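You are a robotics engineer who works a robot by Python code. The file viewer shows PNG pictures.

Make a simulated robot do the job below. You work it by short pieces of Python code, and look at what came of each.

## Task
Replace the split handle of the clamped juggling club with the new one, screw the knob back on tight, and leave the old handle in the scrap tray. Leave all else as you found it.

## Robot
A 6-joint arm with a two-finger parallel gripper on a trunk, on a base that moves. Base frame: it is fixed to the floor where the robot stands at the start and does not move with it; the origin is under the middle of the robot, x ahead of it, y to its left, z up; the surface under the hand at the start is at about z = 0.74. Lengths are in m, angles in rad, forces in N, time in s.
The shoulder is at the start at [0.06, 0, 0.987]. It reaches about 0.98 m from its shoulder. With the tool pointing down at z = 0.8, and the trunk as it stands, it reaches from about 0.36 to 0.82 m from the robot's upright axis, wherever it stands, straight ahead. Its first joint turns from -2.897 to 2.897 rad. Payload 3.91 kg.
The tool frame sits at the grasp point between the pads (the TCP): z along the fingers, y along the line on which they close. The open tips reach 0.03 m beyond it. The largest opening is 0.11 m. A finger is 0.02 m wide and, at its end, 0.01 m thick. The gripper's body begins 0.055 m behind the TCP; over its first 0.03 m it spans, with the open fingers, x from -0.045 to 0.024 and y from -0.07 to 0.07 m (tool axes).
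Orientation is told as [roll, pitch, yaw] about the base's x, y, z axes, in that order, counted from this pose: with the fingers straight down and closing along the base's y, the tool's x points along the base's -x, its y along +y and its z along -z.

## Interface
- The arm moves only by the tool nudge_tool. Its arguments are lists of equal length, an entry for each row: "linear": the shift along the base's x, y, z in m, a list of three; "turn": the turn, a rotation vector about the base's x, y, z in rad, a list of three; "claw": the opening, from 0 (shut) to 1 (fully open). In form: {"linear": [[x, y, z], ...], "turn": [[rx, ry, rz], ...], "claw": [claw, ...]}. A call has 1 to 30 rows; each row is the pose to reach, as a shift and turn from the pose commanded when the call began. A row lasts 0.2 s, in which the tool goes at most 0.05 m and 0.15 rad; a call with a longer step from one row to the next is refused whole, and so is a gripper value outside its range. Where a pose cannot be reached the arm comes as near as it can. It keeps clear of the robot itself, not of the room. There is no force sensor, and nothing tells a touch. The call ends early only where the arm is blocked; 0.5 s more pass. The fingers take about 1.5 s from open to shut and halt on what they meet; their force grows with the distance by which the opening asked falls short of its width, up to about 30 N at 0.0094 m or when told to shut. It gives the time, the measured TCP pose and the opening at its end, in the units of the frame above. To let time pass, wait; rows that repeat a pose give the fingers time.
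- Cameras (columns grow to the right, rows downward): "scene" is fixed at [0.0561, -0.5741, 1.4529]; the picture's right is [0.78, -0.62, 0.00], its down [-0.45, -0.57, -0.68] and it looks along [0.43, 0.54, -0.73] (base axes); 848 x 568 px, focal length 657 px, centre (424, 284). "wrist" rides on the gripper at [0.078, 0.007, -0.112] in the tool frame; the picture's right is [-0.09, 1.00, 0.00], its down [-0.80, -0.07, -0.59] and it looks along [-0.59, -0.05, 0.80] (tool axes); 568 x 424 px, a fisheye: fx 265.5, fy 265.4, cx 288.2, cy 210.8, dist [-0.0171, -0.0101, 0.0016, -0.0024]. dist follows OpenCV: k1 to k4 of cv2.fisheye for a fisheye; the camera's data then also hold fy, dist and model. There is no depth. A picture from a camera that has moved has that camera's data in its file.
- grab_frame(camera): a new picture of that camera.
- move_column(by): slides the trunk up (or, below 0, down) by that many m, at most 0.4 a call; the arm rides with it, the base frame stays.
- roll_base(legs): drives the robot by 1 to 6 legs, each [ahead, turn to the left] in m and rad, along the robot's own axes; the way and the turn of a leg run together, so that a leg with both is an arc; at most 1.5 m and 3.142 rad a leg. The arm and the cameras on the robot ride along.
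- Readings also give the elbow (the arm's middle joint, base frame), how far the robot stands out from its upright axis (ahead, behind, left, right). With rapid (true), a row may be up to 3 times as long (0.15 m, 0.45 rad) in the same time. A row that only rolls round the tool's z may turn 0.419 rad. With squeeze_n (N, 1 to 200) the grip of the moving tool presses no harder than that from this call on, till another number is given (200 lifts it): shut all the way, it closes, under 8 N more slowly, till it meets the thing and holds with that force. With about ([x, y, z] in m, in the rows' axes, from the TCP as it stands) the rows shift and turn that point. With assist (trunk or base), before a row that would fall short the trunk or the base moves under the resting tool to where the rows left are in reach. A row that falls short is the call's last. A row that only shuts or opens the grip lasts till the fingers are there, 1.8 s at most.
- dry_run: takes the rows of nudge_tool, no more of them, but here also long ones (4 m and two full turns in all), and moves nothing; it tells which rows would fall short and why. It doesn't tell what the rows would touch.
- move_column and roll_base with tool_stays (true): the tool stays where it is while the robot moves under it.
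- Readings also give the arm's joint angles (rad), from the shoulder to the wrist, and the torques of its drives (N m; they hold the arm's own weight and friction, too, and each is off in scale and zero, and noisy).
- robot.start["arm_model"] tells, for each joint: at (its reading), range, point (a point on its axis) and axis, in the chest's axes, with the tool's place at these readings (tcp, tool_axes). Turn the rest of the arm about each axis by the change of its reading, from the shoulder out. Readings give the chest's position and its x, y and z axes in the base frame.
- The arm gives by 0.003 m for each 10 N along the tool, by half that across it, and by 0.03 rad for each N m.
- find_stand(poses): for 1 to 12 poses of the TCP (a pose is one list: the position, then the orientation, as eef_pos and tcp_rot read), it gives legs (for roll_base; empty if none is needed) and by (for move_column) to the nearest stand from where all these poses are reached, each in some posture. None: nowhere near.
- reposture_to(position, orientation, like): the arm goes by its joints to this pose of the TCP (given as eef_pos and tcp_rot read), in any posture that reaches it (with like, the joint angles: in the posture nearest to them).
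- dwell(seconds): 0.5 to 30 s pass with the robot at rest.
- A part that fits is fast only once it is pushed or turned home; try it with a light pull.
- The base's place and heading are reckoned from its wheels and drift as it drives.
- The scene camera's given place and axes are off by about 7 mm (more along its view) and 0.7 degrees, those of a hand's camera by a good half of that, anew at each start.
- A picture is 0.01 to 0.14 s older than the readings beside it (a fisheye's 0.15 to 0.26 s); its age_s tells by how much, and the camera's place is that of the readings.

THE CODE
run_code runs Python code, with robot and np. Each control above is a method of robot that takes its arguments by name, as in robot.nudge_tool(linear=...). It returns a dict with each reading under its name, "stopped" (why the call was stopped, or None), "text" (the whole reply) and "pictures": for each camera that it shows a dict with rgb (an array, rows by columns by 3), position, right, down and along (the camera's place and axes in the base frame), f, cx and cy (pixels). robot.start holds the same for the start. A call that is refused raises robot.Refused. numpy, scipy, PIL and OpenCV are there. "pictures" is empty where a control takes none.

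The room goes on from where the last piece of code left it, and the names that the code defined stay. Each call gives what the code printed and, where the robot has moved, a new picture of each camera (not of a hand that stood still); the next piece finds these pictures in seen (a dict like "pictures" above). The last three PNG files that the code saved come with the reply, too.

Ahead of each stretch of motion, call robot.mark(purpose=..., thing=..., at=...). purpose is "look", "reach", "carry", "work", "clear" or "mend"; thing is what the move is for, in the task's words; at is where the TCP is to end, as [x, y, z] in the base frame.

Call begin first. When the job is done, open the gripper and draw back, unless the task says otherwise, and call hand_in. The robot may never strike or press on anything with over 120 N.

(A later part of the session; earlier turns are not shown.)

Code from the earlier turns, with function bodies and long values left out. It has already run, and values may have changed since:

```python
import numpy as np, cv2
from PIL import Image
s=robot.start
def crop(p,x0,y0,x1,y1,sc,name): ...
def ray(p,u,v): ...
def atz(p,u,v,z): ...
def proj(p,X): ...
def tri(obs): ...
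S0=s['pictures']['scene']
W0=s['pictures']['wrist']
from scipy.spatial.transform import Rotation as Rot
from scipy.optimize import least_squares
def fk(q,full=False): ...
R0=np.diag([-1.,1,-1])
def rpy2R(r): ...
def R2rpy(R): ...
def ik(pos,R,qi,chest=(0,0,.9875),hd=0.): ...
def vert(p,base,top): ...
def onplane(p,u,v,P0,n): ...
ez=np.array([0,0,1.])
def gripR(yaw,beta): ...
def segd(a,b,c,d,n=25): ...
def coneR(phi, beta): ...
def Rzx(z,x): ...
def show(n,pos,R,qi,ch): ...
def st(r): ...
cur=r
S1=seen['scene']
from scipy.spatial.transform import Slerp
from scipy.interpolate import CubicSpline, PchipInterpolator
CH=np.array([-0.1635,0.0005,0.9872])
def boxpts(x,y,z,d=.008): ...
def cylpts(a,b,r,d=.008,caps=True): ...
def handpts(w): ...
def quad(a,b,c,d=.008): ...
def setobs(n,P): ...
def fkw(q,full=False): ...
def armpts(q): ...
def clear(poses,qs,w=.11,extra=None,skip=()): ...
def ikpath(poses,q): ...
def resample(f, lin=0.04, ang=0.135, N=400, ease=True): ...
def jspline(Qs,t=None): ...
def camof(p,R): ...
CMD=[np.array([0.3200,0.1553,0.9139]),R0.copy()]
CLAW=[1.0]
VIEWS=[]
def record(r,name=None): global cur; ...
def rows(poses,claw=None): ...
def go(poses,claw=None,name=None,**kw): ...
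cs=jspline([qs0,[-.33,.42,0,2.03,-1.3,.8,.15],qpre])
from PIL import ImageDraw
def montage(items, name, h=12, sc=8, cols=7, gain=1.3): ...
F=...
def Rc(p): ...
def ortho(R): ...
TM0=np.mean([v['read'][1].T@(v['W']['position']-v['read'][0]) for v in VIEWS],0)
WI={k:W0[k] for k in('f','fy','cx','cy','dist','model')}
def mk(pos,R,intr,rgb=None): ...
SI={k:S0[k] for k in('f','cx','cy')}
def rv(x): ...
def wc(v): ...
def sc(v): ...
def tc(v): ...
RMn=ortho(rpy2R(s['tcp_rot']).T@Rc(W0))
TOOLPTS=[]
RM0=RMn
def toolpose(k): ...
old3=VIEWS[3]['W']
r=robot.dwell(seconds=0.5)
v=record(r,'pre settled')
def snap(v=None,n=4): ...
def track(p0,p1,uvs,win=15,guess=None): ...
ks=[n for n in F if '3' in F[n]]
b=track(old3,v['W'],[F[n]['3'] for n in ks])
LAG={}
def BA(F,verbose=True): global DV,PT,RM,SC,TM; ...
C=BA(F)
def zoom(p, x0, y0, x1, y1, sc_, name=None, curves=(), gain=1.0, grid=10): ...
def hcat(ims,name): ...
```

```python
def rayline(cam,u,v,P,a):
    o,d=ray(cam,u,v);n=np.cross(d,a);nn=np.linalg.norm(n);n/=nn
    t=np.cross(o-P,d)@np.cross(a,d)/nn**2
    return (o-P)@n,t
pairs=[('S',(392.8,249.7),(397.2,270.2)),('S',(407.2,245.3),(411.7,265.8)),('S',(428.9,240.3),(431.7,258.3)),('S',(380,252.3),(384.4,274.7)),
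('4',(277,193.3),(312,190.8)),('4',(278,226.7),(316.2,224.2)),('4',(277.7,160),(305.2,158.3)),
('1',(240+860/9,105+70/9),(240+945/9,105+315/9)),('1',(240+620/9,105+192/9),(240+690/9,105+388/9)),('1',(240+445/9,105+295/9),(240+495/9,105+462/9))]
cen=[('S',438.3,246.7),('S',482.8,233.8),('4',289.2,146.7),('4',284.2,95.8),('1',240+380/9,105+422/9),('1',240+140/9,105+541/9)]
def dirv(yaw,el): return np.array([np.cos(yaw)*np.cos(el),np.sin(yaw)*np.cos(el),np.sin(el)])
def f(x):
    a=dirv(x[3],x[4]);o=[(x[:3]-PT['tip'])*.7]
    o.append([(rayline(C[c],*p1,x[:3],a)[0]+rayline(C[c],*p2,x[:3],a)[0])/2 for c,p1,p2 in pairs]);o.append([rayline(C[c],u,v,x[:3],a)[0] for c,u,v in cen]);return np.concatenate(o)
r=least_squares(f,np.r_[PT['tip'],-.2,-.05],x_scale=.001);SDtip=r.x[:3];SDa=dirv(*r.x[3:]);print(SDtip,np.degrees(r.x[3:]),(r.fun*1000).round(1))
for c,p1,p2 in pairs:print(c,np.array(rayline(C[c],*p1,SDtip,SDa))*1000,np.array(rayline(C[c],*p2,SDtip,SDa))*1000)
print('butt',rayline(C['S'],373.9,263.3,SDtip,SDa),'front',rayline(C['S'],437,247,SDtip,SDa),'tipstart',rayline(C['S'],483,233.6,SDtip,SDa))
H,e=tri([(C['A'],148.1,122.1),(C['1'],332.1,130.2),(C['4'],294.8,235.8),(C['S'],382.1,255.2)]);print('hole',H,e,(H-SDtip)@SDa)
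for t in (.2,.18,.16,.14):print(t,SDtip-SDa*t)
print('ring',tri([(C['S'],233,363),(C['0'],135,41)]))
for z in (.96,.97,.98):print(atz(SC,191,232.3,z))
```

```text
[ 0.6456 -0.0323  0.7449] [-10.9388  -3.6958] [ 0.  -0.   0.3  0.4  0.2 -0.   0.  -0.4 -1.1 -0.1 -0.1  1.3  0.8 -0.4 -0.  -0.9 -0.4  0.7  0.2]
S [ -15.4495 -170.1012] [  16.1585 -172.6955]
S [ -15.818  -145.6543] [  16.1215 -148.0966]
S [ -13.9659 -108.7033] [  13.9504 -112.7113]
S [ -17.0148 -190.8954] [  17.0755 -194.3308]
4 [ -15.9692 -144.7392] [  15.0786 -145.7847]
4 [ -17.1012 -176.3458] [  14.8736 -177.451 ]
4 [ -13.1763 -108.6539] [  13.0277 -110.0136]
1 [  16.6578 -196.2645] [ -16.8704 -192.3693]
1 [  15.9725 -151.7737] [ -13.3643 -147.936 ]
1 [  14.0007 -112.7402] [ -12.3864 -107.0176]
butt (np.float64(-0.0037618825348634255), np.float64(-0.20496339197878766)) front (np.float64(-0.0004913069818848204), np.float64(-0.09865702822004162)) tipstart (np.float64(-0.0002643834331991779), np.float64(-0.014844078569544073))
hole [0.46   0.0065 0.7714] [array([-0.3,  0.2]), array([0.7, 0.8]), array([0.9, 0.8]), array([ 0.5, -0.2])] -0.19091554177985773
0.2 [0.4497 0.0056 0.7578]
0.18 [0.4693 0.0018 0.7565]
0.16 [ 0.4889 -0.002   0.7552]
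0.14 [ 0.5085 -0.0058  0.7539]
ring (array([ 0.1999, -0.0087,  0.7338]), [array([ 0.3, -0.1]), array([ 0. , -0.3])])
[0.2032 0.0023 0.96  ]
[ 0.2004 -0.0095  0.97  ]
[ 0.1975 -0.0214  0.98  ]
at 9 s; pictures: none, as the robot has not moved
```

```python
CMD[0]=CMD[0]+[.0004,.0012,-.0005]
club=np.array([.2003,-.009,.97])
setobs('club',np.vstack([cylpts([.2,-.009,.7],[.2,-.009,.95],.015,.005),cylpts([.2,-.009,.945],[.2,-.009,.972],.019,.005),cylpts([.2,-.009,.5],[.2,-.009,.715],.042)]))
setobs('new',cylpts([.377,-.206,.755],[.377,-.206,.95],.015,.005))
setobs('board',np.vstack([quad([.3186,-.082,.756],[.4313,-.1037,.756],[.268,-.346,.756]),cylpts([.391,-.127,.756],[.391,-.127,.806],.008,.005)]))
setobs('cardA',np.vstack([quad([.4844,-.1268,.744],[.405,-.56,.744],[.6315,-.1535,1.004]),quad([.4844,-.1268,.744],[.405,-.56,.744],[.672,-.159,.744])]))
setobs('cardB',np.vstack([quad([.4443,.0747,.743],[.4315,.506,.743],[.594,.081,1.004]),quad([.4443,.0747,.744],[.4315,.506,.744],[.634,.082,.744])]))
setobs('table',quad([.155,-.55,.741],[.394,.645,.741],[.73,-.67,.741],.006))
def cart(keys,start=None):
    # smooth path from the commanded pose through key poses
    K=[start or (CMD[0],CMD[1])]+list(keys);P=np.array([k[0] for k in K],float)
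    dl=[max(np.linalg.norm(b[0]-np.array(a[0]))/.04,np.linalg.norm(Rot.from_matrix(b[1]@a[1].T).as_rotvec())/.135,1e-3)**.7 for a,b in zip(K[:-1],K[1:])]
    t=np.r_[0,np.cumsum(dl)];t/=t[-1];pi=PchipInterpolator(t,P);sl=Slerp(t,Rot.from_matrix([k[1] for k in K]))
    return lambda u:(pi(min(max(u,0),1)),sl(min(max(u,0),1)).as_matrix())
def check(ps,w=None,extra=None,skip=()):
    Q,E=ikpath(ps,np.array(cur['joint angles']))
    print('rows',len(ps),'ikerr',E.max().round(5),'qmin',Q.min(0).round(2),'qmax',Q.max(0).round(2),'maxstep',np.abs(np.diff(np.vstack([cur['joint angles'],Q]),axis=0)).max(0).round(2))
    print(clear(ps,Q,w if w is not None else CLAW[0]*.11,extra,skip));return Q
yaw=np.radians(-10.94);Rg=gripR(yaw,np.radians(26));pg=SDtip-SDa*.168;pg[2]=.766;print(pg)
ps=resample(cart([(pg+[0,0,.02],Rg),(pg,Rg)]),lin=.02,ang=.06);Q=check(ps,.05)
print(robot.dry_run(**rows(ps,.46))['text'])
```

```text
[ 0.481  -0.0005  0.766 ]
rows 5 ikerr 0.0 qmin [-0.11  0.63  0.    2.17 -2.85  0.76 -0.12] qmax [-0.08  0.86  0.    2.24 -2.74  1.01 -0.03] maxstep [0.01 0.07 0.   0.02 0.04 0.09 0.03]
{('hand', 'club'): (0.076, 0), ('hand', 'board'): (0.06, 4), ('hand', 'cardB'): (0.027, 4), ('hand', 'table'): (0.003, 4), ('arm', 'club'): (0.023, 0), ('hand', 'cardA'): (0.086, 4), ('arm', 'board'): (0.086, 4), ('arm', 'table'): (0.071, 4)}
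every row is in reach
at 9 s; pictures: scene, wrist
```

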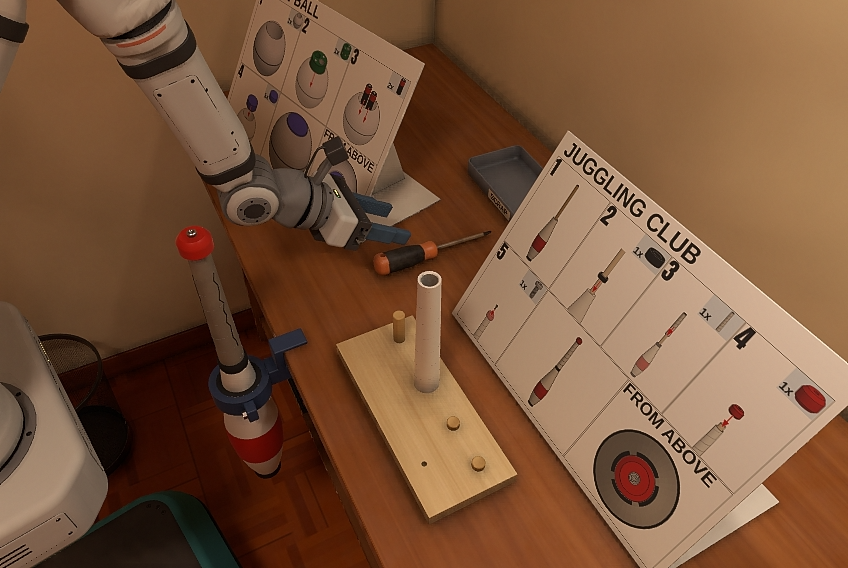

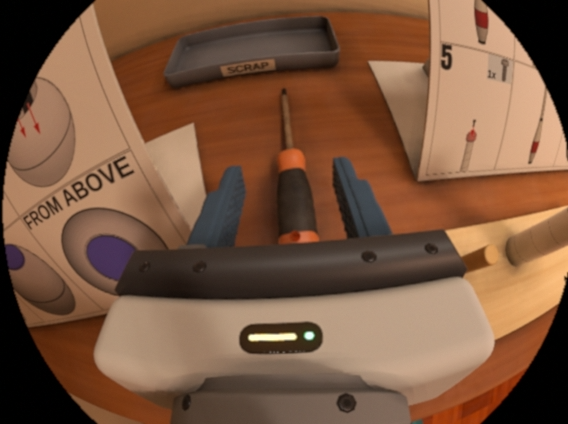

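```python
yaw=np.radians(-12.5);Rg=gripR(yaw,np.radians(26));pg=SDtip-SDa*.168;pg[2]=.766;pg[1]+=.0003
ps=resample(cart([(pg+[0,0,.02],Rg),(pg,Rg)]),lin=.018,ang=.06);Q=check(ps,.05)
robot.mark(purpose='reach',thing='screwdriver',at=pg.tolist())
v=go(ps,.46,'at sd');snap()
zoom(v['S'],280,180,500,320,5,'a.png',gain=1.4,grid=20);zoom(v['W'],190,50,400,270,5,'b.png',gain=1.2,grid=20)
```

```text
rows 6 ikerr 0.0 qmin [-0.11  0.63  0.    2.17 -2.81  0.75 -0.13] qmax [-0.1   0.86  0.    2.24 -2.73  1.01 -0.04] maxstep [0.01 0.06 0.   0.02 0.03 0.08 0.02]
{('hand', 'club'): (0.076, 0), ('hand', 'board'): (0.062, 5), ('hand', 'cardB'): (0.025, 5), ('hand', 'table'): (0.003, 5), ('arm', 'club'): (0.022, 0), ('hand', 'cardA'): (0.086, 5), ('arm', 'table'): (0.071, 5), ('arm', 'board'): (0.09, 5)}
#5 at sd t 11.0 stop None cmd [ 0.481  -0.0002  0.766 ] err mm [-0.3 -1.4  0. ] mrad [-2.4 -2.5 -2. ] w 0.0547 q [-0.098, 0.86, 0.0, 2.171, -2.801, 1.016, -0.044] tau [-0.22, -15.42, 0.71, -2.87, -0.08, 0.9, -0.02] chz 0.988
at 11 s; pictures: scene, wrist, a.png, b.png
```

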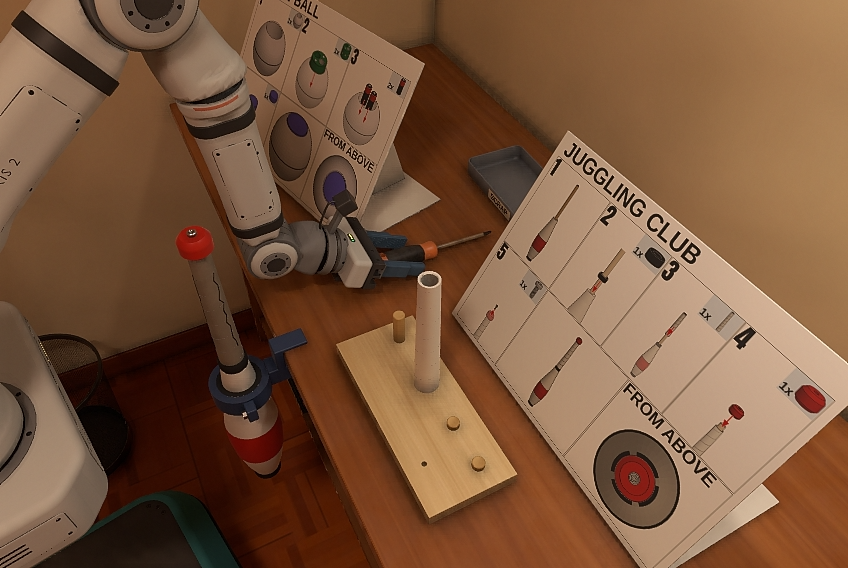

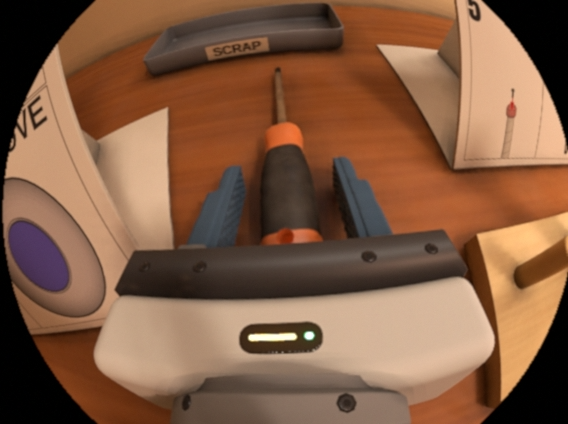

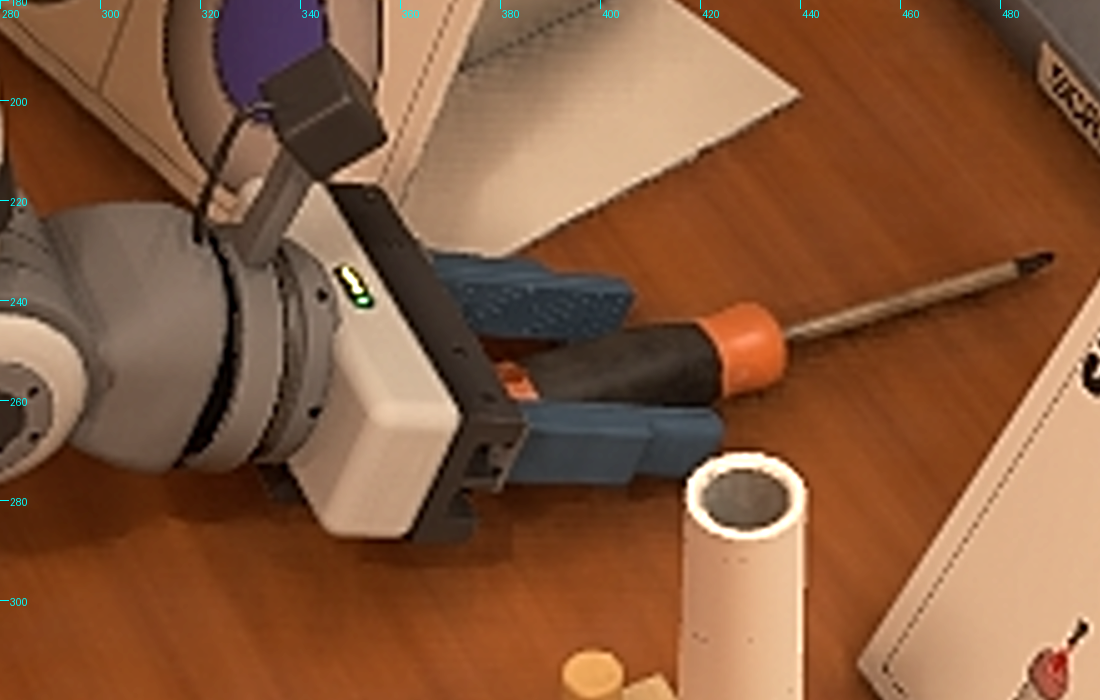

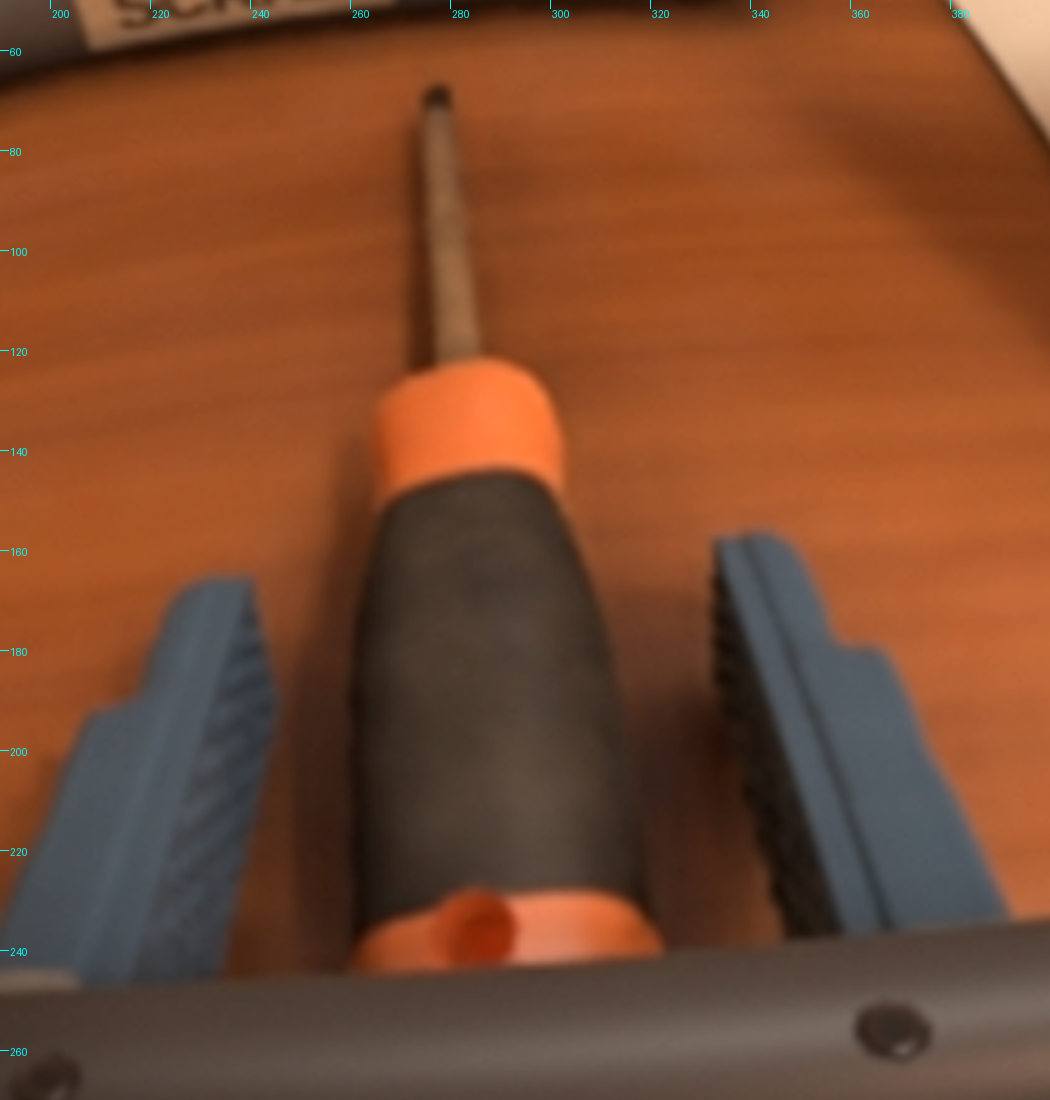

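```python
v=go([(CMD[0].copy(),CMD[1].copy())],0.0,'grip sd');snap()
SDGRIP=(CMD[0].copy(),CMD[1].copy())
robot.mark(purpose='carry',thing='screwdriver',at=[.2,-.08,1.15])
ps=resample(cart([(pg+[0,0,.02],Rg),(pg+[-.003,0,.075],gripR(yaw,np.radians(33)))]),lin=.022,ang=.06)
v=go(ps,0.0,'lift sd');snap()
zoom(v['S'],280,150,520,290,5,'a.png',gain=1.4,grid=20);hcat([zoom(x['W'],230,50,350,270,5,gain=1.2,grid=20) for x in VIEWS[-2:]],'b.png')
```

```text
#6 grip sd t 11.8 stop None cmd [ 0.481  -0.0002  0.766 ] err mm [-0.1 -1.  -0.4] mrad [-2.4 -2.5 -2. ] w 0.0326 q [-0.099, 0.862, 0.0, 2.171, -2.8, 1.018, -0.044] tau [-1.17, -15.49, 0.36, -2.56, 0.06, 0.8, -0.01] chz 0.988
#7 lift sd t 13.3 stop None cmd [ 0.478  -0.0002  0.841 ] err mm [-1.6 -0.1  1.5] mrad [ 3.5 -2.   1.4] w 0.0 q [-0.086, 0.613, 0.0, 2.211, -2.744, 0.696, -0.14] tau [-0.09, -13.64, 0.06, -3.62, 0.07, 0.9, 0.05] chz 0.988
at 14 s; pictures: scene, wrist, a.png, b.png
```

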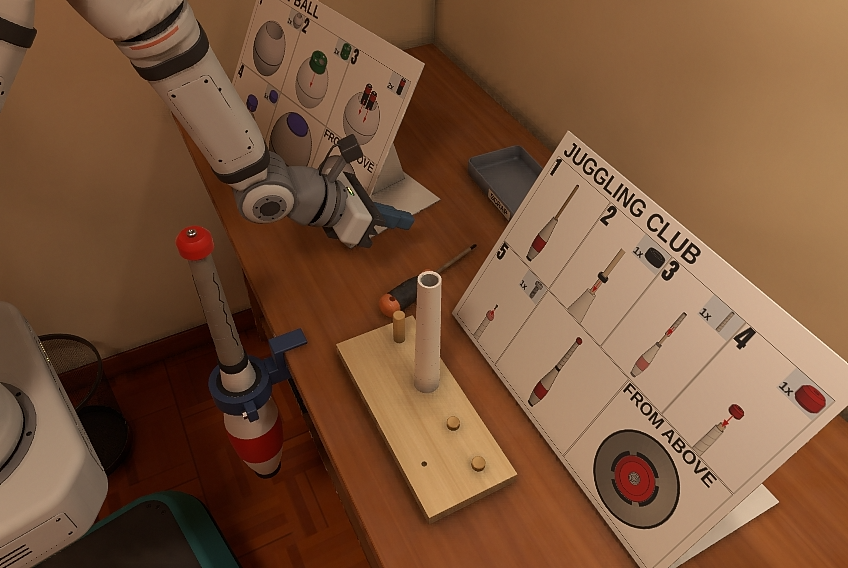

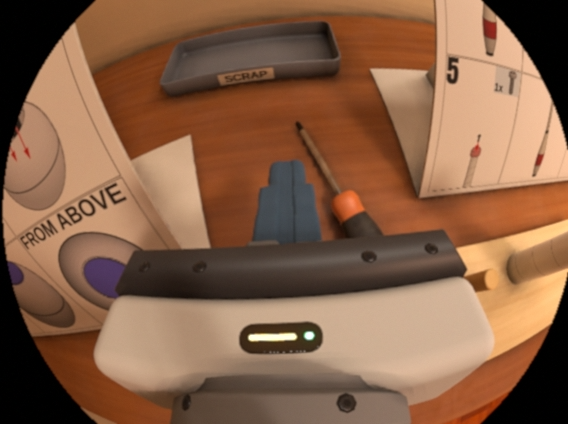

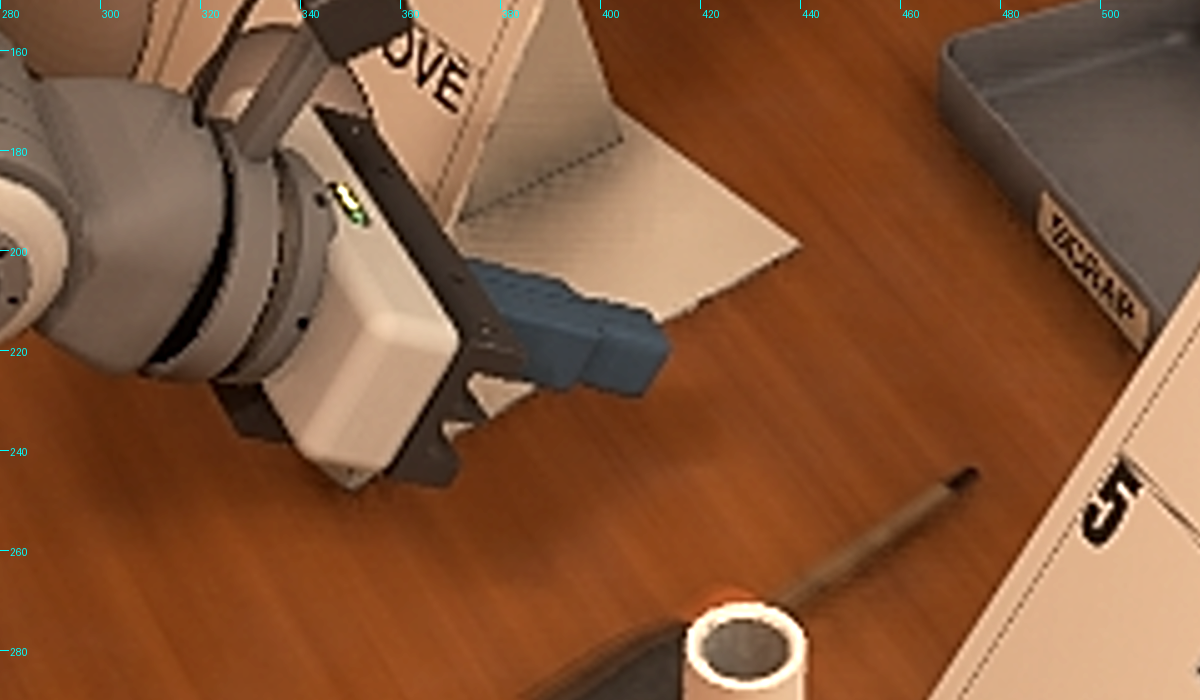

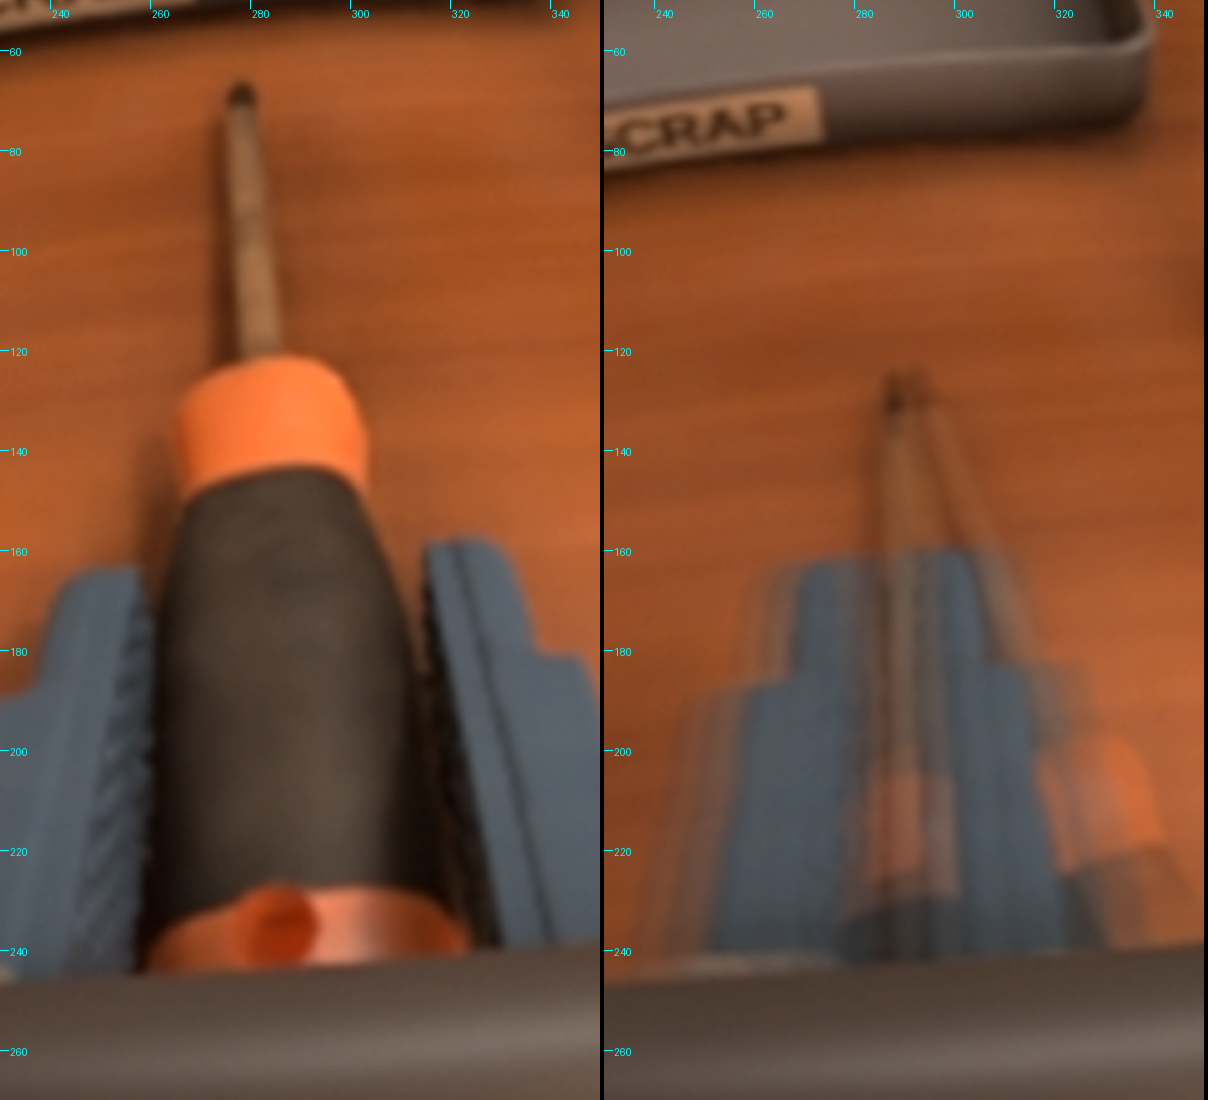

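```python
robot.mark(purpose='mend',thing='screwdriver',at=CMD[0].tolist())
r=robot.dwell(seconds=1.5);v=record(r,'after drop');snap()
zoom(v['S'],330,200,520,350,6,'a.png',gain=1.4,grid=10);zoom(v['W'],250,90,480,280,5,'b.png',gain=1.2,grid=10)
zoom(VIEWS[6]['S'],340,210,460,300,9,'c.png',gain=1.6,grid=10)
```

```text
#8 after drop t 15.4 stop None cmd [ 0.478  -0.0002  0.841 ] err mm [-1.7  0.1  1.2] mrad [ 3.5 -2.   1.4] w 0.0 q [-0.086, 0.613, 0.0, 2.211, -2.745, 0.696, -0.14] tau [-0.38, -13.85, 0.46, -4.22, 0.03, 0.88, 0.11] chz 0.988
at 15 s; pictures: scene, wrist, a.png, b.png, c.png
```

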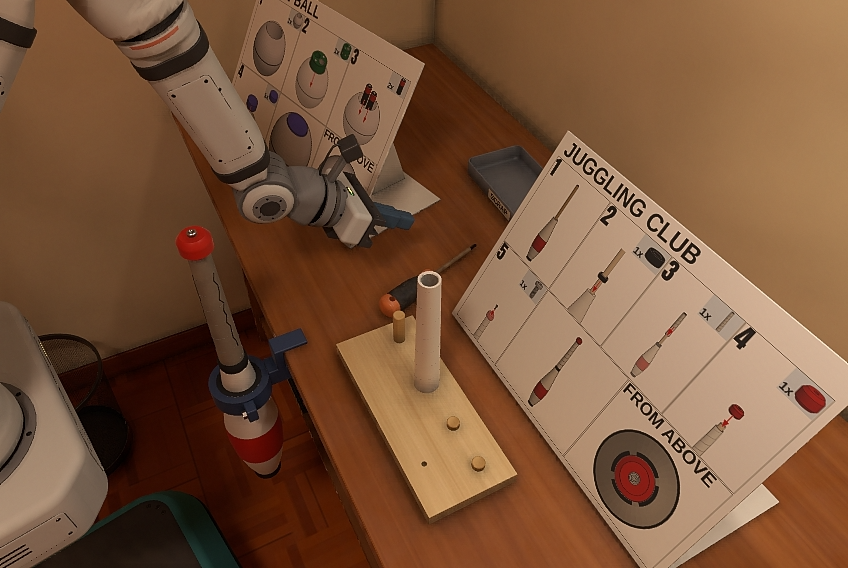

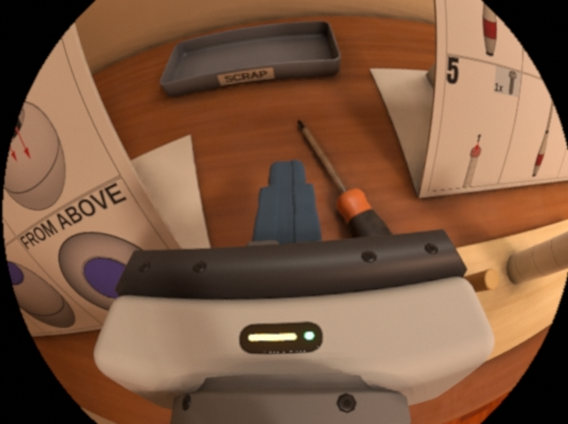

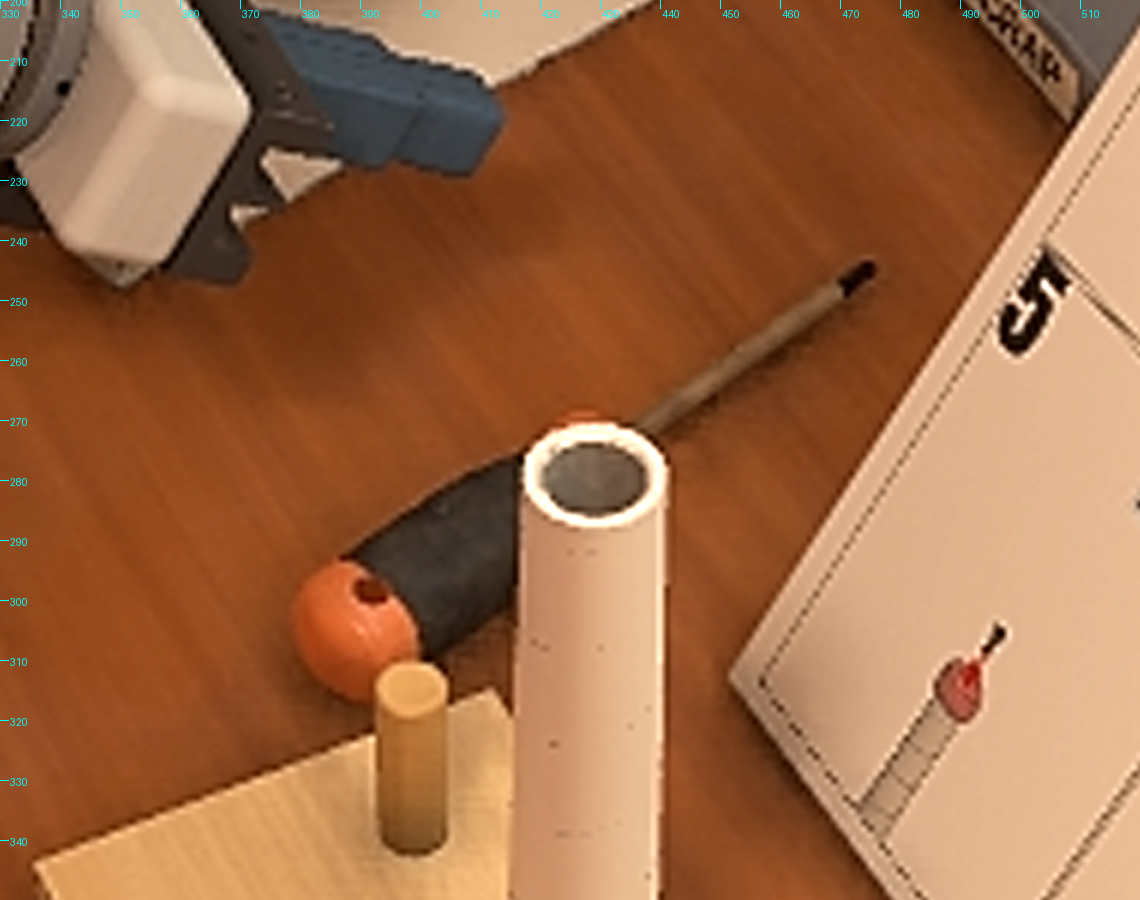

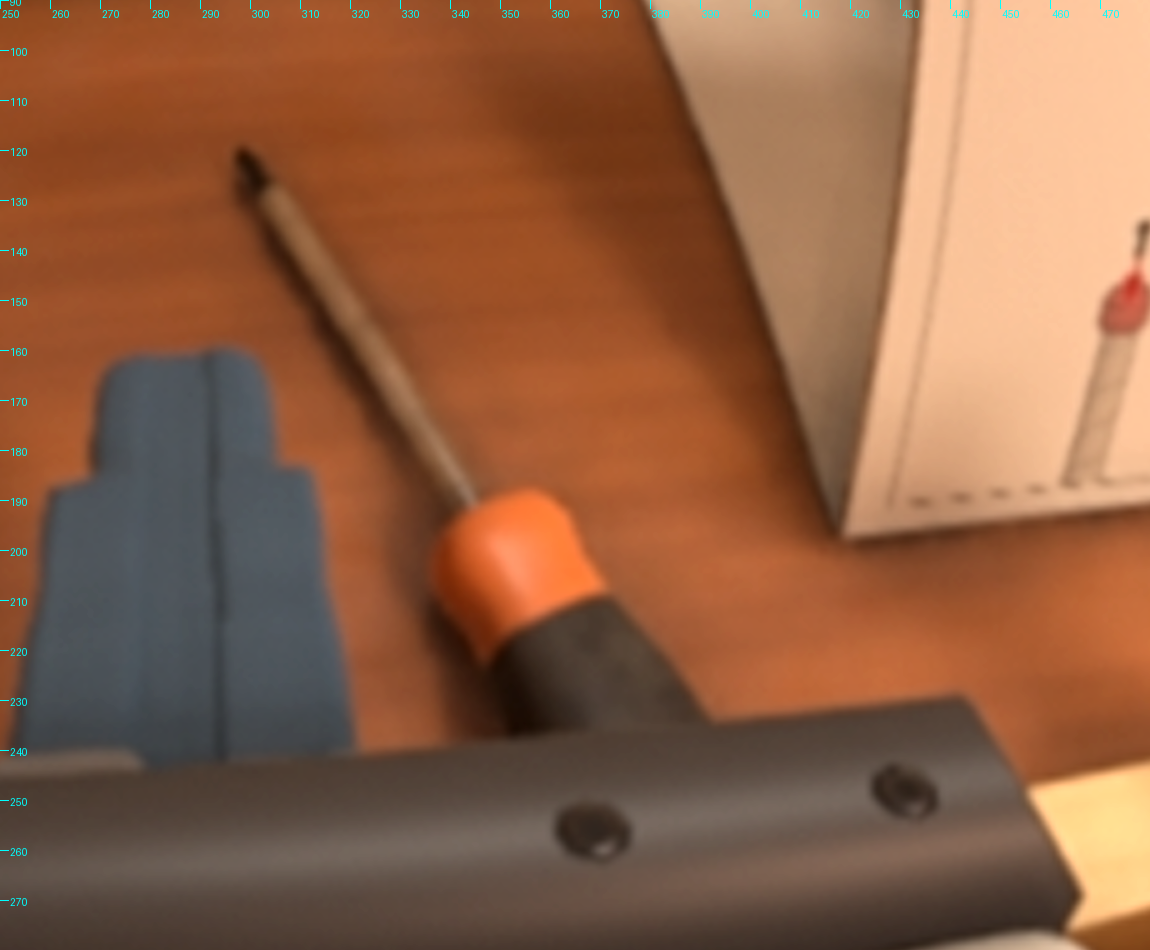

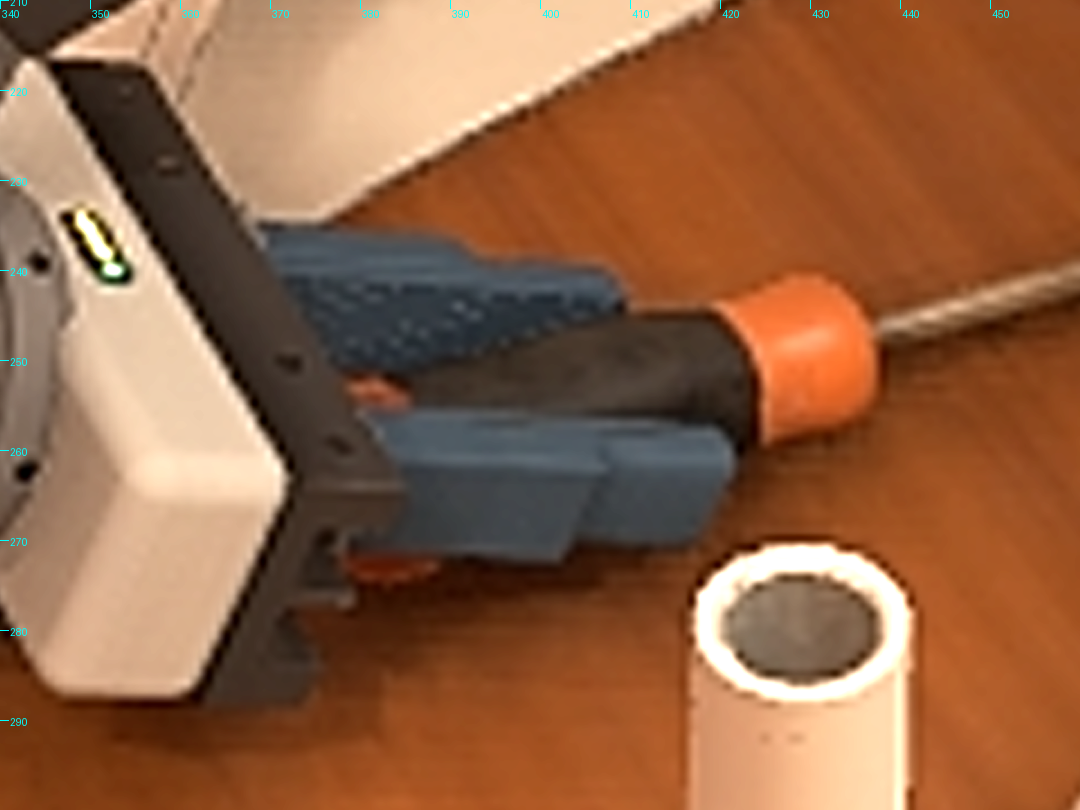

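```python
v=VIEWS[8];c8=wc(v);cS=sc(v)
print('check old tip in view5',proj(wc(VIEWS[5]),SDtip),'cA in 8',proj(c8,PT['cA']))
T8,e=tri([(cS,475.7,244.0),(c8,297.7,119.5)]);print(T8,e)
def f(x):
    a=dirv(x[3],x[4]);P=x[:3];o=[(P-T8)*.6,[(x[4]+.0645)*.3,(P[2]-SDtip[2])*.7]]
    o.append([rayline(c,u,w,P,a)[0] for c,u,w in ((cS,330+648/6,200+425/6),(cS,330+835/6,200+293/6),(c8,250+465/5,90+500/5),(c8,250+275/5,90+197/5))])
    o.append([(rayline(c8,*p1,P,a)[0]+rayline(c8,*p2,P,a)[0])/2 for p1,p2 in (((250+437/5,90+590/5),(250+572/5,90+520/5)),((250+487/5,90+662/5),(250+607/5,90+592/5)))])
    o.append([abs(rayline(cS,u,w,P,a)[0])-r_ for u,w,r_ in ((330+325/6,200+563/6,.017),(330+430/6,200+497/6,.016),(330+470/6,200+622/6,.016),(330+385/6,200+695/6,.017))])
    return np.concatenate(o)
r=least_squares(f,np.r_[T8,.17,-.06],x_scale=.001);tip2=r.x[:3];a2=dirv(*r.x[3:]);print(tip2,np.degrees(r.x[3:]),(r.fun*1000).round(1))
bul=tip2-a2*.191;print('bulge',bul)
e_=(PT['b4']-PT['b1']);e_/=np.linalg.norm(e_);n_=np.cross(ez,e_);print('dist bulge to board edge',(bul-PT['b1'])@n_,'along',(bul-PT['b1'])@e_,np.linalg.norm(PT['b4']-PT['b1']))
def circle(cam,P,a,r_,n=40):
    u=np.cross(a,[.31,.53,.79]);u/=np.linalg.norm(u);w=np.cross(a,u);return [proj(cam,P+r_*(np.cos(t)*u+np.sin(t)*w)) for t in np.linspace(0,2*np.pi,n,endpoint=False)]
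A=zoom(cS,365,270,440,335,9,curves=[circle(cS,bul,a2,.017),circle(cS,tip2-a2*.186,a2,.0165),[proj(cS,tip2-a2*.205)],[proj(cS,PT['b4'])]],gain=1.5)
B=zoom(S1,365,235,440,300,9,curves=[circle(cS,SDtip-SDa*.191,SDa,.017),circle(cS,SDtip-SDa*.186,SDa,.0165),[proj(cS,SDtip-SDa*.205)]],gain=1.5)
hcat([A,B],'a.png')
hcat([zoom(VIEWS[1]['W'],280,105,365,165,8,gain=1.3,curves=[circle(C['1'],SDtip-SDa*t,SDa,r_) for t,r_ in((.191,.017),(.145,.016),(.11,.0135))]+[[proj(C['1'],SDtip-SDa*.205)]]),zoom(W0,125,95,190,190,7,gain=1.3,curves=[circle(C['A'],SDtip-SDa*t,SDa,r_) for t,r_ in((.191,.017),(.145,.016),(.11,.0135))]+[[proj(C['A'],SDtip-SDa*.205)]])],'b.png')
```

```text
check old tip in view5 [276.0491  66.6257] cA in 8 [418.6758 197.8686]
[ 0.6068 -0.0397  0.7451] [array([ 0.1, -0.1]), array([0.1, 0.3])]
[ 0.6069 -0.0402  0.7452] [ 8.7132 -3.7237] [ 0.1 -0.3  0.1 -0.1  0.2  0.3  0.  -0.5  0.   0.4  0.4 -0.4 -0.5 -1.4 -0. ]
bulge [ 0.4185 -0.0691  0.7576]
dist bulge to board edge 0.03156453812075416 along 0.09568206015520579 0.11483020905736172
at 15 s; pictures: a.png, b.png
```

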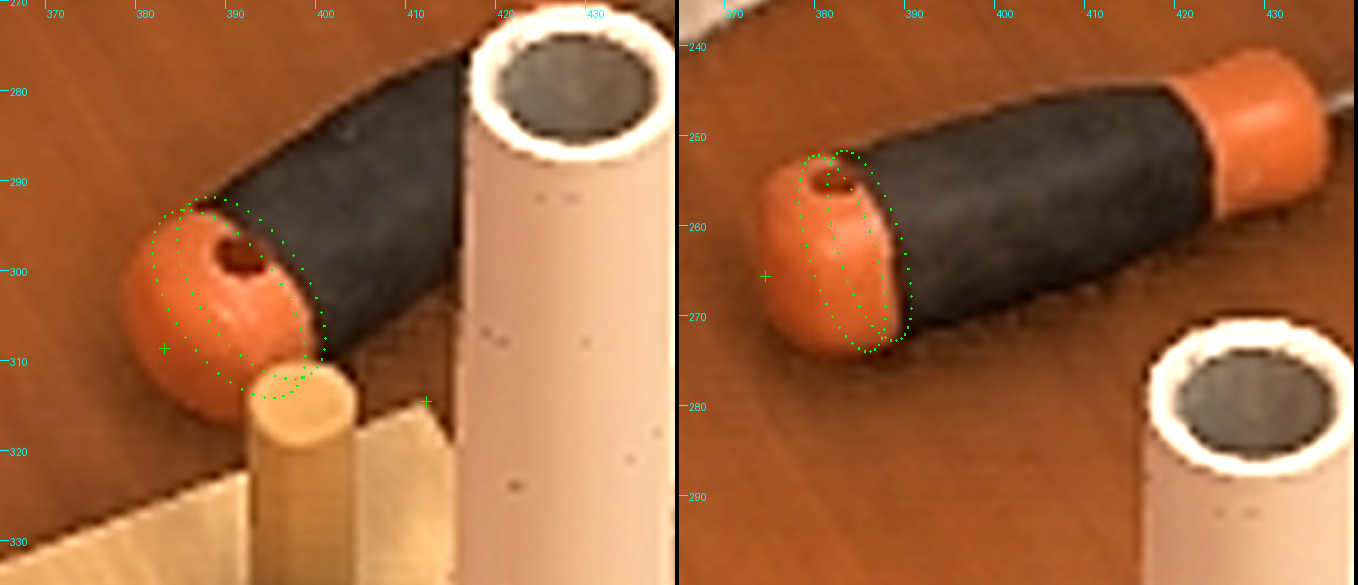

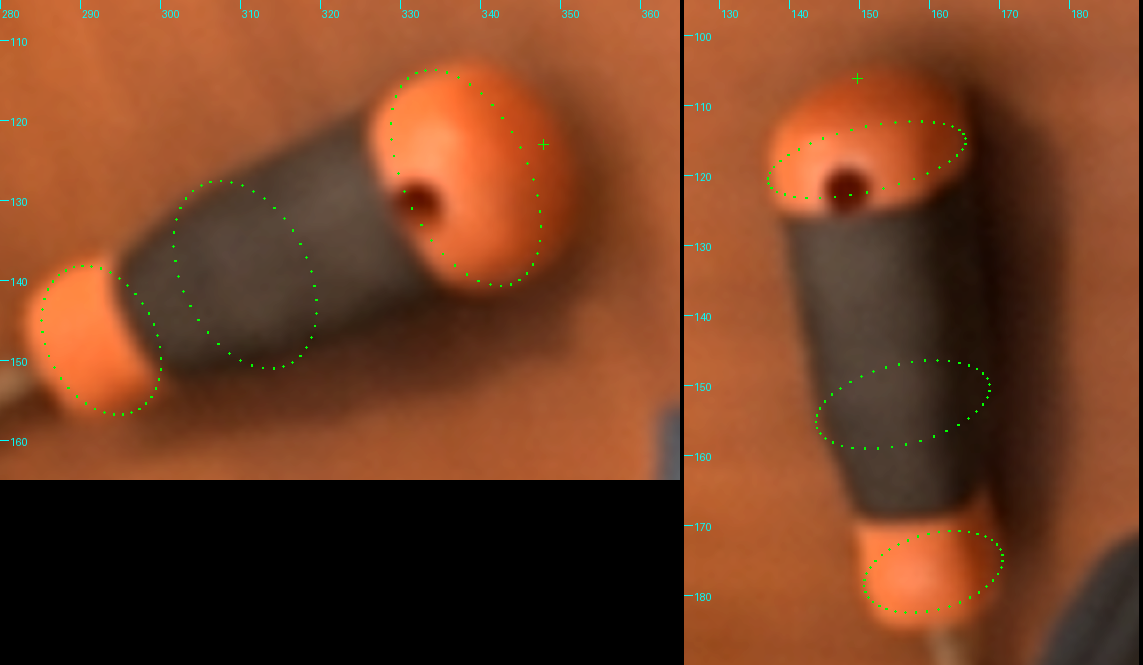

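```python
def Rdown(yaw): return Rot.from_euler('z',yaw).as_matrix()@R0
bul=tip2-a2*.194
yw=np.radians(-4);Rd=Rdown(yw);pgb=bul+.005*Rd[:,1];pgb[2]=.7725;print(bul,pgb)
setobs('sd',np.vstack([cylpts(tip2-a2*.205,tip2-a2*.1,.017,.005),cylpts(tip2-a2*.1,tip2,.003,.005)]))
qa=np.array(cur['joint angles']);qb,e=ik(pgb+[0,0,.05],Rd,[0,.6,0,1.8,0,.6,0],CH);print(qb,e)
qa,_=ik(CMD[0],CMD[1],qa,CH)
for lift in (0,.05,.1):
    mid=(qa+qb)/2;mid[1]-=lift;mid[5]-=.15
    cs=jspline([qa,mid,qb]);ps=resample(lambda t:fkw(cs(t)));Q=check(ps,.045);print(np.array([p for p,R in ps[::2]]).T)
```

```text
[ 0.4155 -0.0696  0.7578] [ 0.4159 -0.0646  0.7725]
[ 0.1246  0.6164  0.      1.8472 -0.0001  0.6783 -0.0547] 1.597612931548568e-08
rows 24 ikerr 0.0 qmin [-0.08  0.62  0.    1.85 -2.67  0.54 -0.15] qmax [ 0.12  0.62  0.    2.19 -0.    0.68 -0.05] maxstep [0.01 0.   0.   0.02 0.12 0.02 0.01]
{('hand', 'club'): (0.087, 21), ('hand', 'board'): (0.001, 13), ('hand', 'cardA'): (0.037, 8), ('hand', 'cardB'): (0.052, 0), ('hand', 'table'): (0.032, 16), ('hand', 'sd'): (0.002, 19), ('arm', 'club'): (0.036, 0), ('hand', 'new'): (0.035, 12), ('arm', 'new'): (0.084, 23)}
[[ 0.478   0.4742  0.4665  0.457   0.4471  0.4378  0.4291  0.4211  0.4143  0.4099  0.4092  0.4138]
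 [-0.0092 -0.0417 -0.0676 -0.0869 -0.1004 -0.109  -0.1136 -0.1142 -0.1103 -0.1015 -0.0876 -0.0696]
 [ 0.8407  0.8384  0.8347  0.8303  0.826   0.8221  0.8189  0.8164  0.8146  0.8141  0.8157  0.8206]]
rows 24 ikerr 0.0 qmin [-0.08  0.57  0.    1.85 -2.67  0.54 -0.15] qmax [ 0.12  0.62  0.    2.19 -0.    0.68 -0.05] maxstep [0.01 0.01 0.   0.02 0.12 0.02 0.01]
{('hand', 'club'): (0.087, 21), ('hand', 'board'): (0.007, 14), ('hand', 'cardA'): (0.045, 8), ('hand', 'cardB'): (0.053, 0), ('hand', 'table'): (0.047, 19), ('hand', 'sd'): (0.013, 19), ('arm', 'club'): (0.036, 0), ('hand', 'new'): (0.04, 12), ('arm', 'new'): (0.084, 23)}
[[ 0.4785  0.4765  0.4706  0.4625  0.4539  0.4453  0.4368  0.4283  0.4205  0.4145  0.4119  0.4143]
 [-0.0092 -0.0415 -0.0673 -0.0867 -0.1002 -0.109  -0.1138 -0.1146 -0.1107 -0.1018 -0.0878 -0.0696]
 [ 0.8426  0.8476  0.8505  0.8515  0.851   0.8491  0.8456  0.8406  0.8347  0.8287  0.8241  0.8223]]
rows 24 ikerr 0.0 qmin [-0.08  0.52  0.    1.85 -2.67  0.54 -0.15] qmax [ 0.12  0.62  0.    2.19 -0.    0.68 -0.05] maxstep [0.01 0.01 0.   0.02 0.12 0.02 0.01]
{('hand', 'club'): (0.087, 21), ('hand', 'board'): (0.011, 21), ('hand', 'cardA'): (0.054, 8), ('hand', 'cardB'): (0.053, 0), ('hand', 'table'): (0.052, 23), ('hand', 'sd'): (0.021, 23), ('arm', 'club'): (0.036, 0), ('hand', 'new'): (0.053, 13), ('arm', 'new'): (0.084, 23)}
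[[ 0.4789  0.4787  0.4742  0.4673  0.4596  0.4516  0.4432  0.4345  0.4259  0.4187  0.4144  0.4148]
 [-0.0092 -0.0413 -0.0671 -0.0864 -0.1001 -0.109  -0.1139 -0.1148 -0.1111 -0.1021 -0.088  -0.0697]
 [ 0.8445  0.8568  0.8664  0.8729  0.8763  0.8764  0.8727  0.8652  0.8549  0.8435  0.8325  0.824 ]]
at 15 s; pictures: none, as the robot has not moved
```

```python
mid=(qa+qb)/2;mid[5]-=.15
cs=jspline([qa,mid,qb]);pp=CubicSpline([0,.5,1],[CMD[0],[.445,-.055,.86],pgb+[0,0,.045]],bc_type='natural')
ps=resample(lambda t:(pp(t),fkw(cs(t))[1]),ang=.145);Q=check(ps,.045)
d=robot.dry_run(**rows(ps,.42));print(d['text'])
assert 'every row' in d['text']
robot.mark(purpose='mend',thing='screwdriver',at=pgb.tolist())
v=go(ps+[ps[-1]],.42,'above butt');snap(n=1)
c=wc(v);print(proj(c,bul),proj(c,PT['b4']))
zoom(v['W'],150,100,400,270,5,'a.png',gain=1.2,curves=[circle(c,bul,a2,.017),[proj(c,PT['b4'])],[proj(c,PT['b1'])],[proj(c,PT['peg'])]]+[[proj(c,pgb+Rd@[sx*.01,sy,.03]) for sx in np.linspace(-1,1,9)] for sy in (-.033,-.023,.023,.033)])
```

```text
rows 22 ikerr 0.0 qmin [-0.14  0.56  0.    1.84 -2.65  0.6  -0.29] qmax [ 0.12  0.63  0.    2.2  -0.    0.69 -0.04] maxstep [0.03 0.01 0.   0.03 0.17 0.02 0.03]
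{('hand', 'club'): (0.089, 0), ('hand', 'board'): (0.023, 21), ('hand', 'cardA'): (0.072, 14), ('hand', 'cardB'): (0.047, 0), ('hand', 'table'): (0.047, 21), ('hand', 'sd'): (0.016, 21), ('arm', 'club'): (0.036, 0), ('hand', 'new'): (0.077, 21), ('arm', 'new'): (0.082, 21)}
every row is in reach
#9 above butt t 20.2 stop None cmd [ 0.4159 -0.0646  0.8175] err mm [-0.4  0.8  0.6] mrad [-1.1 -0.9 -4.2] w 0.0462 q [0.126, 0.623, 0.0, 1.852, 0.0, 0.667, -0.051] tau [-0.17, -15.55, 0.34, -4.86, 0.1, 0.03, 0.0] chz 0.988
[279.4532 155.5262] [239.2926 180.7684]
at 20 s; pictures: scene, wrist, a.png
```

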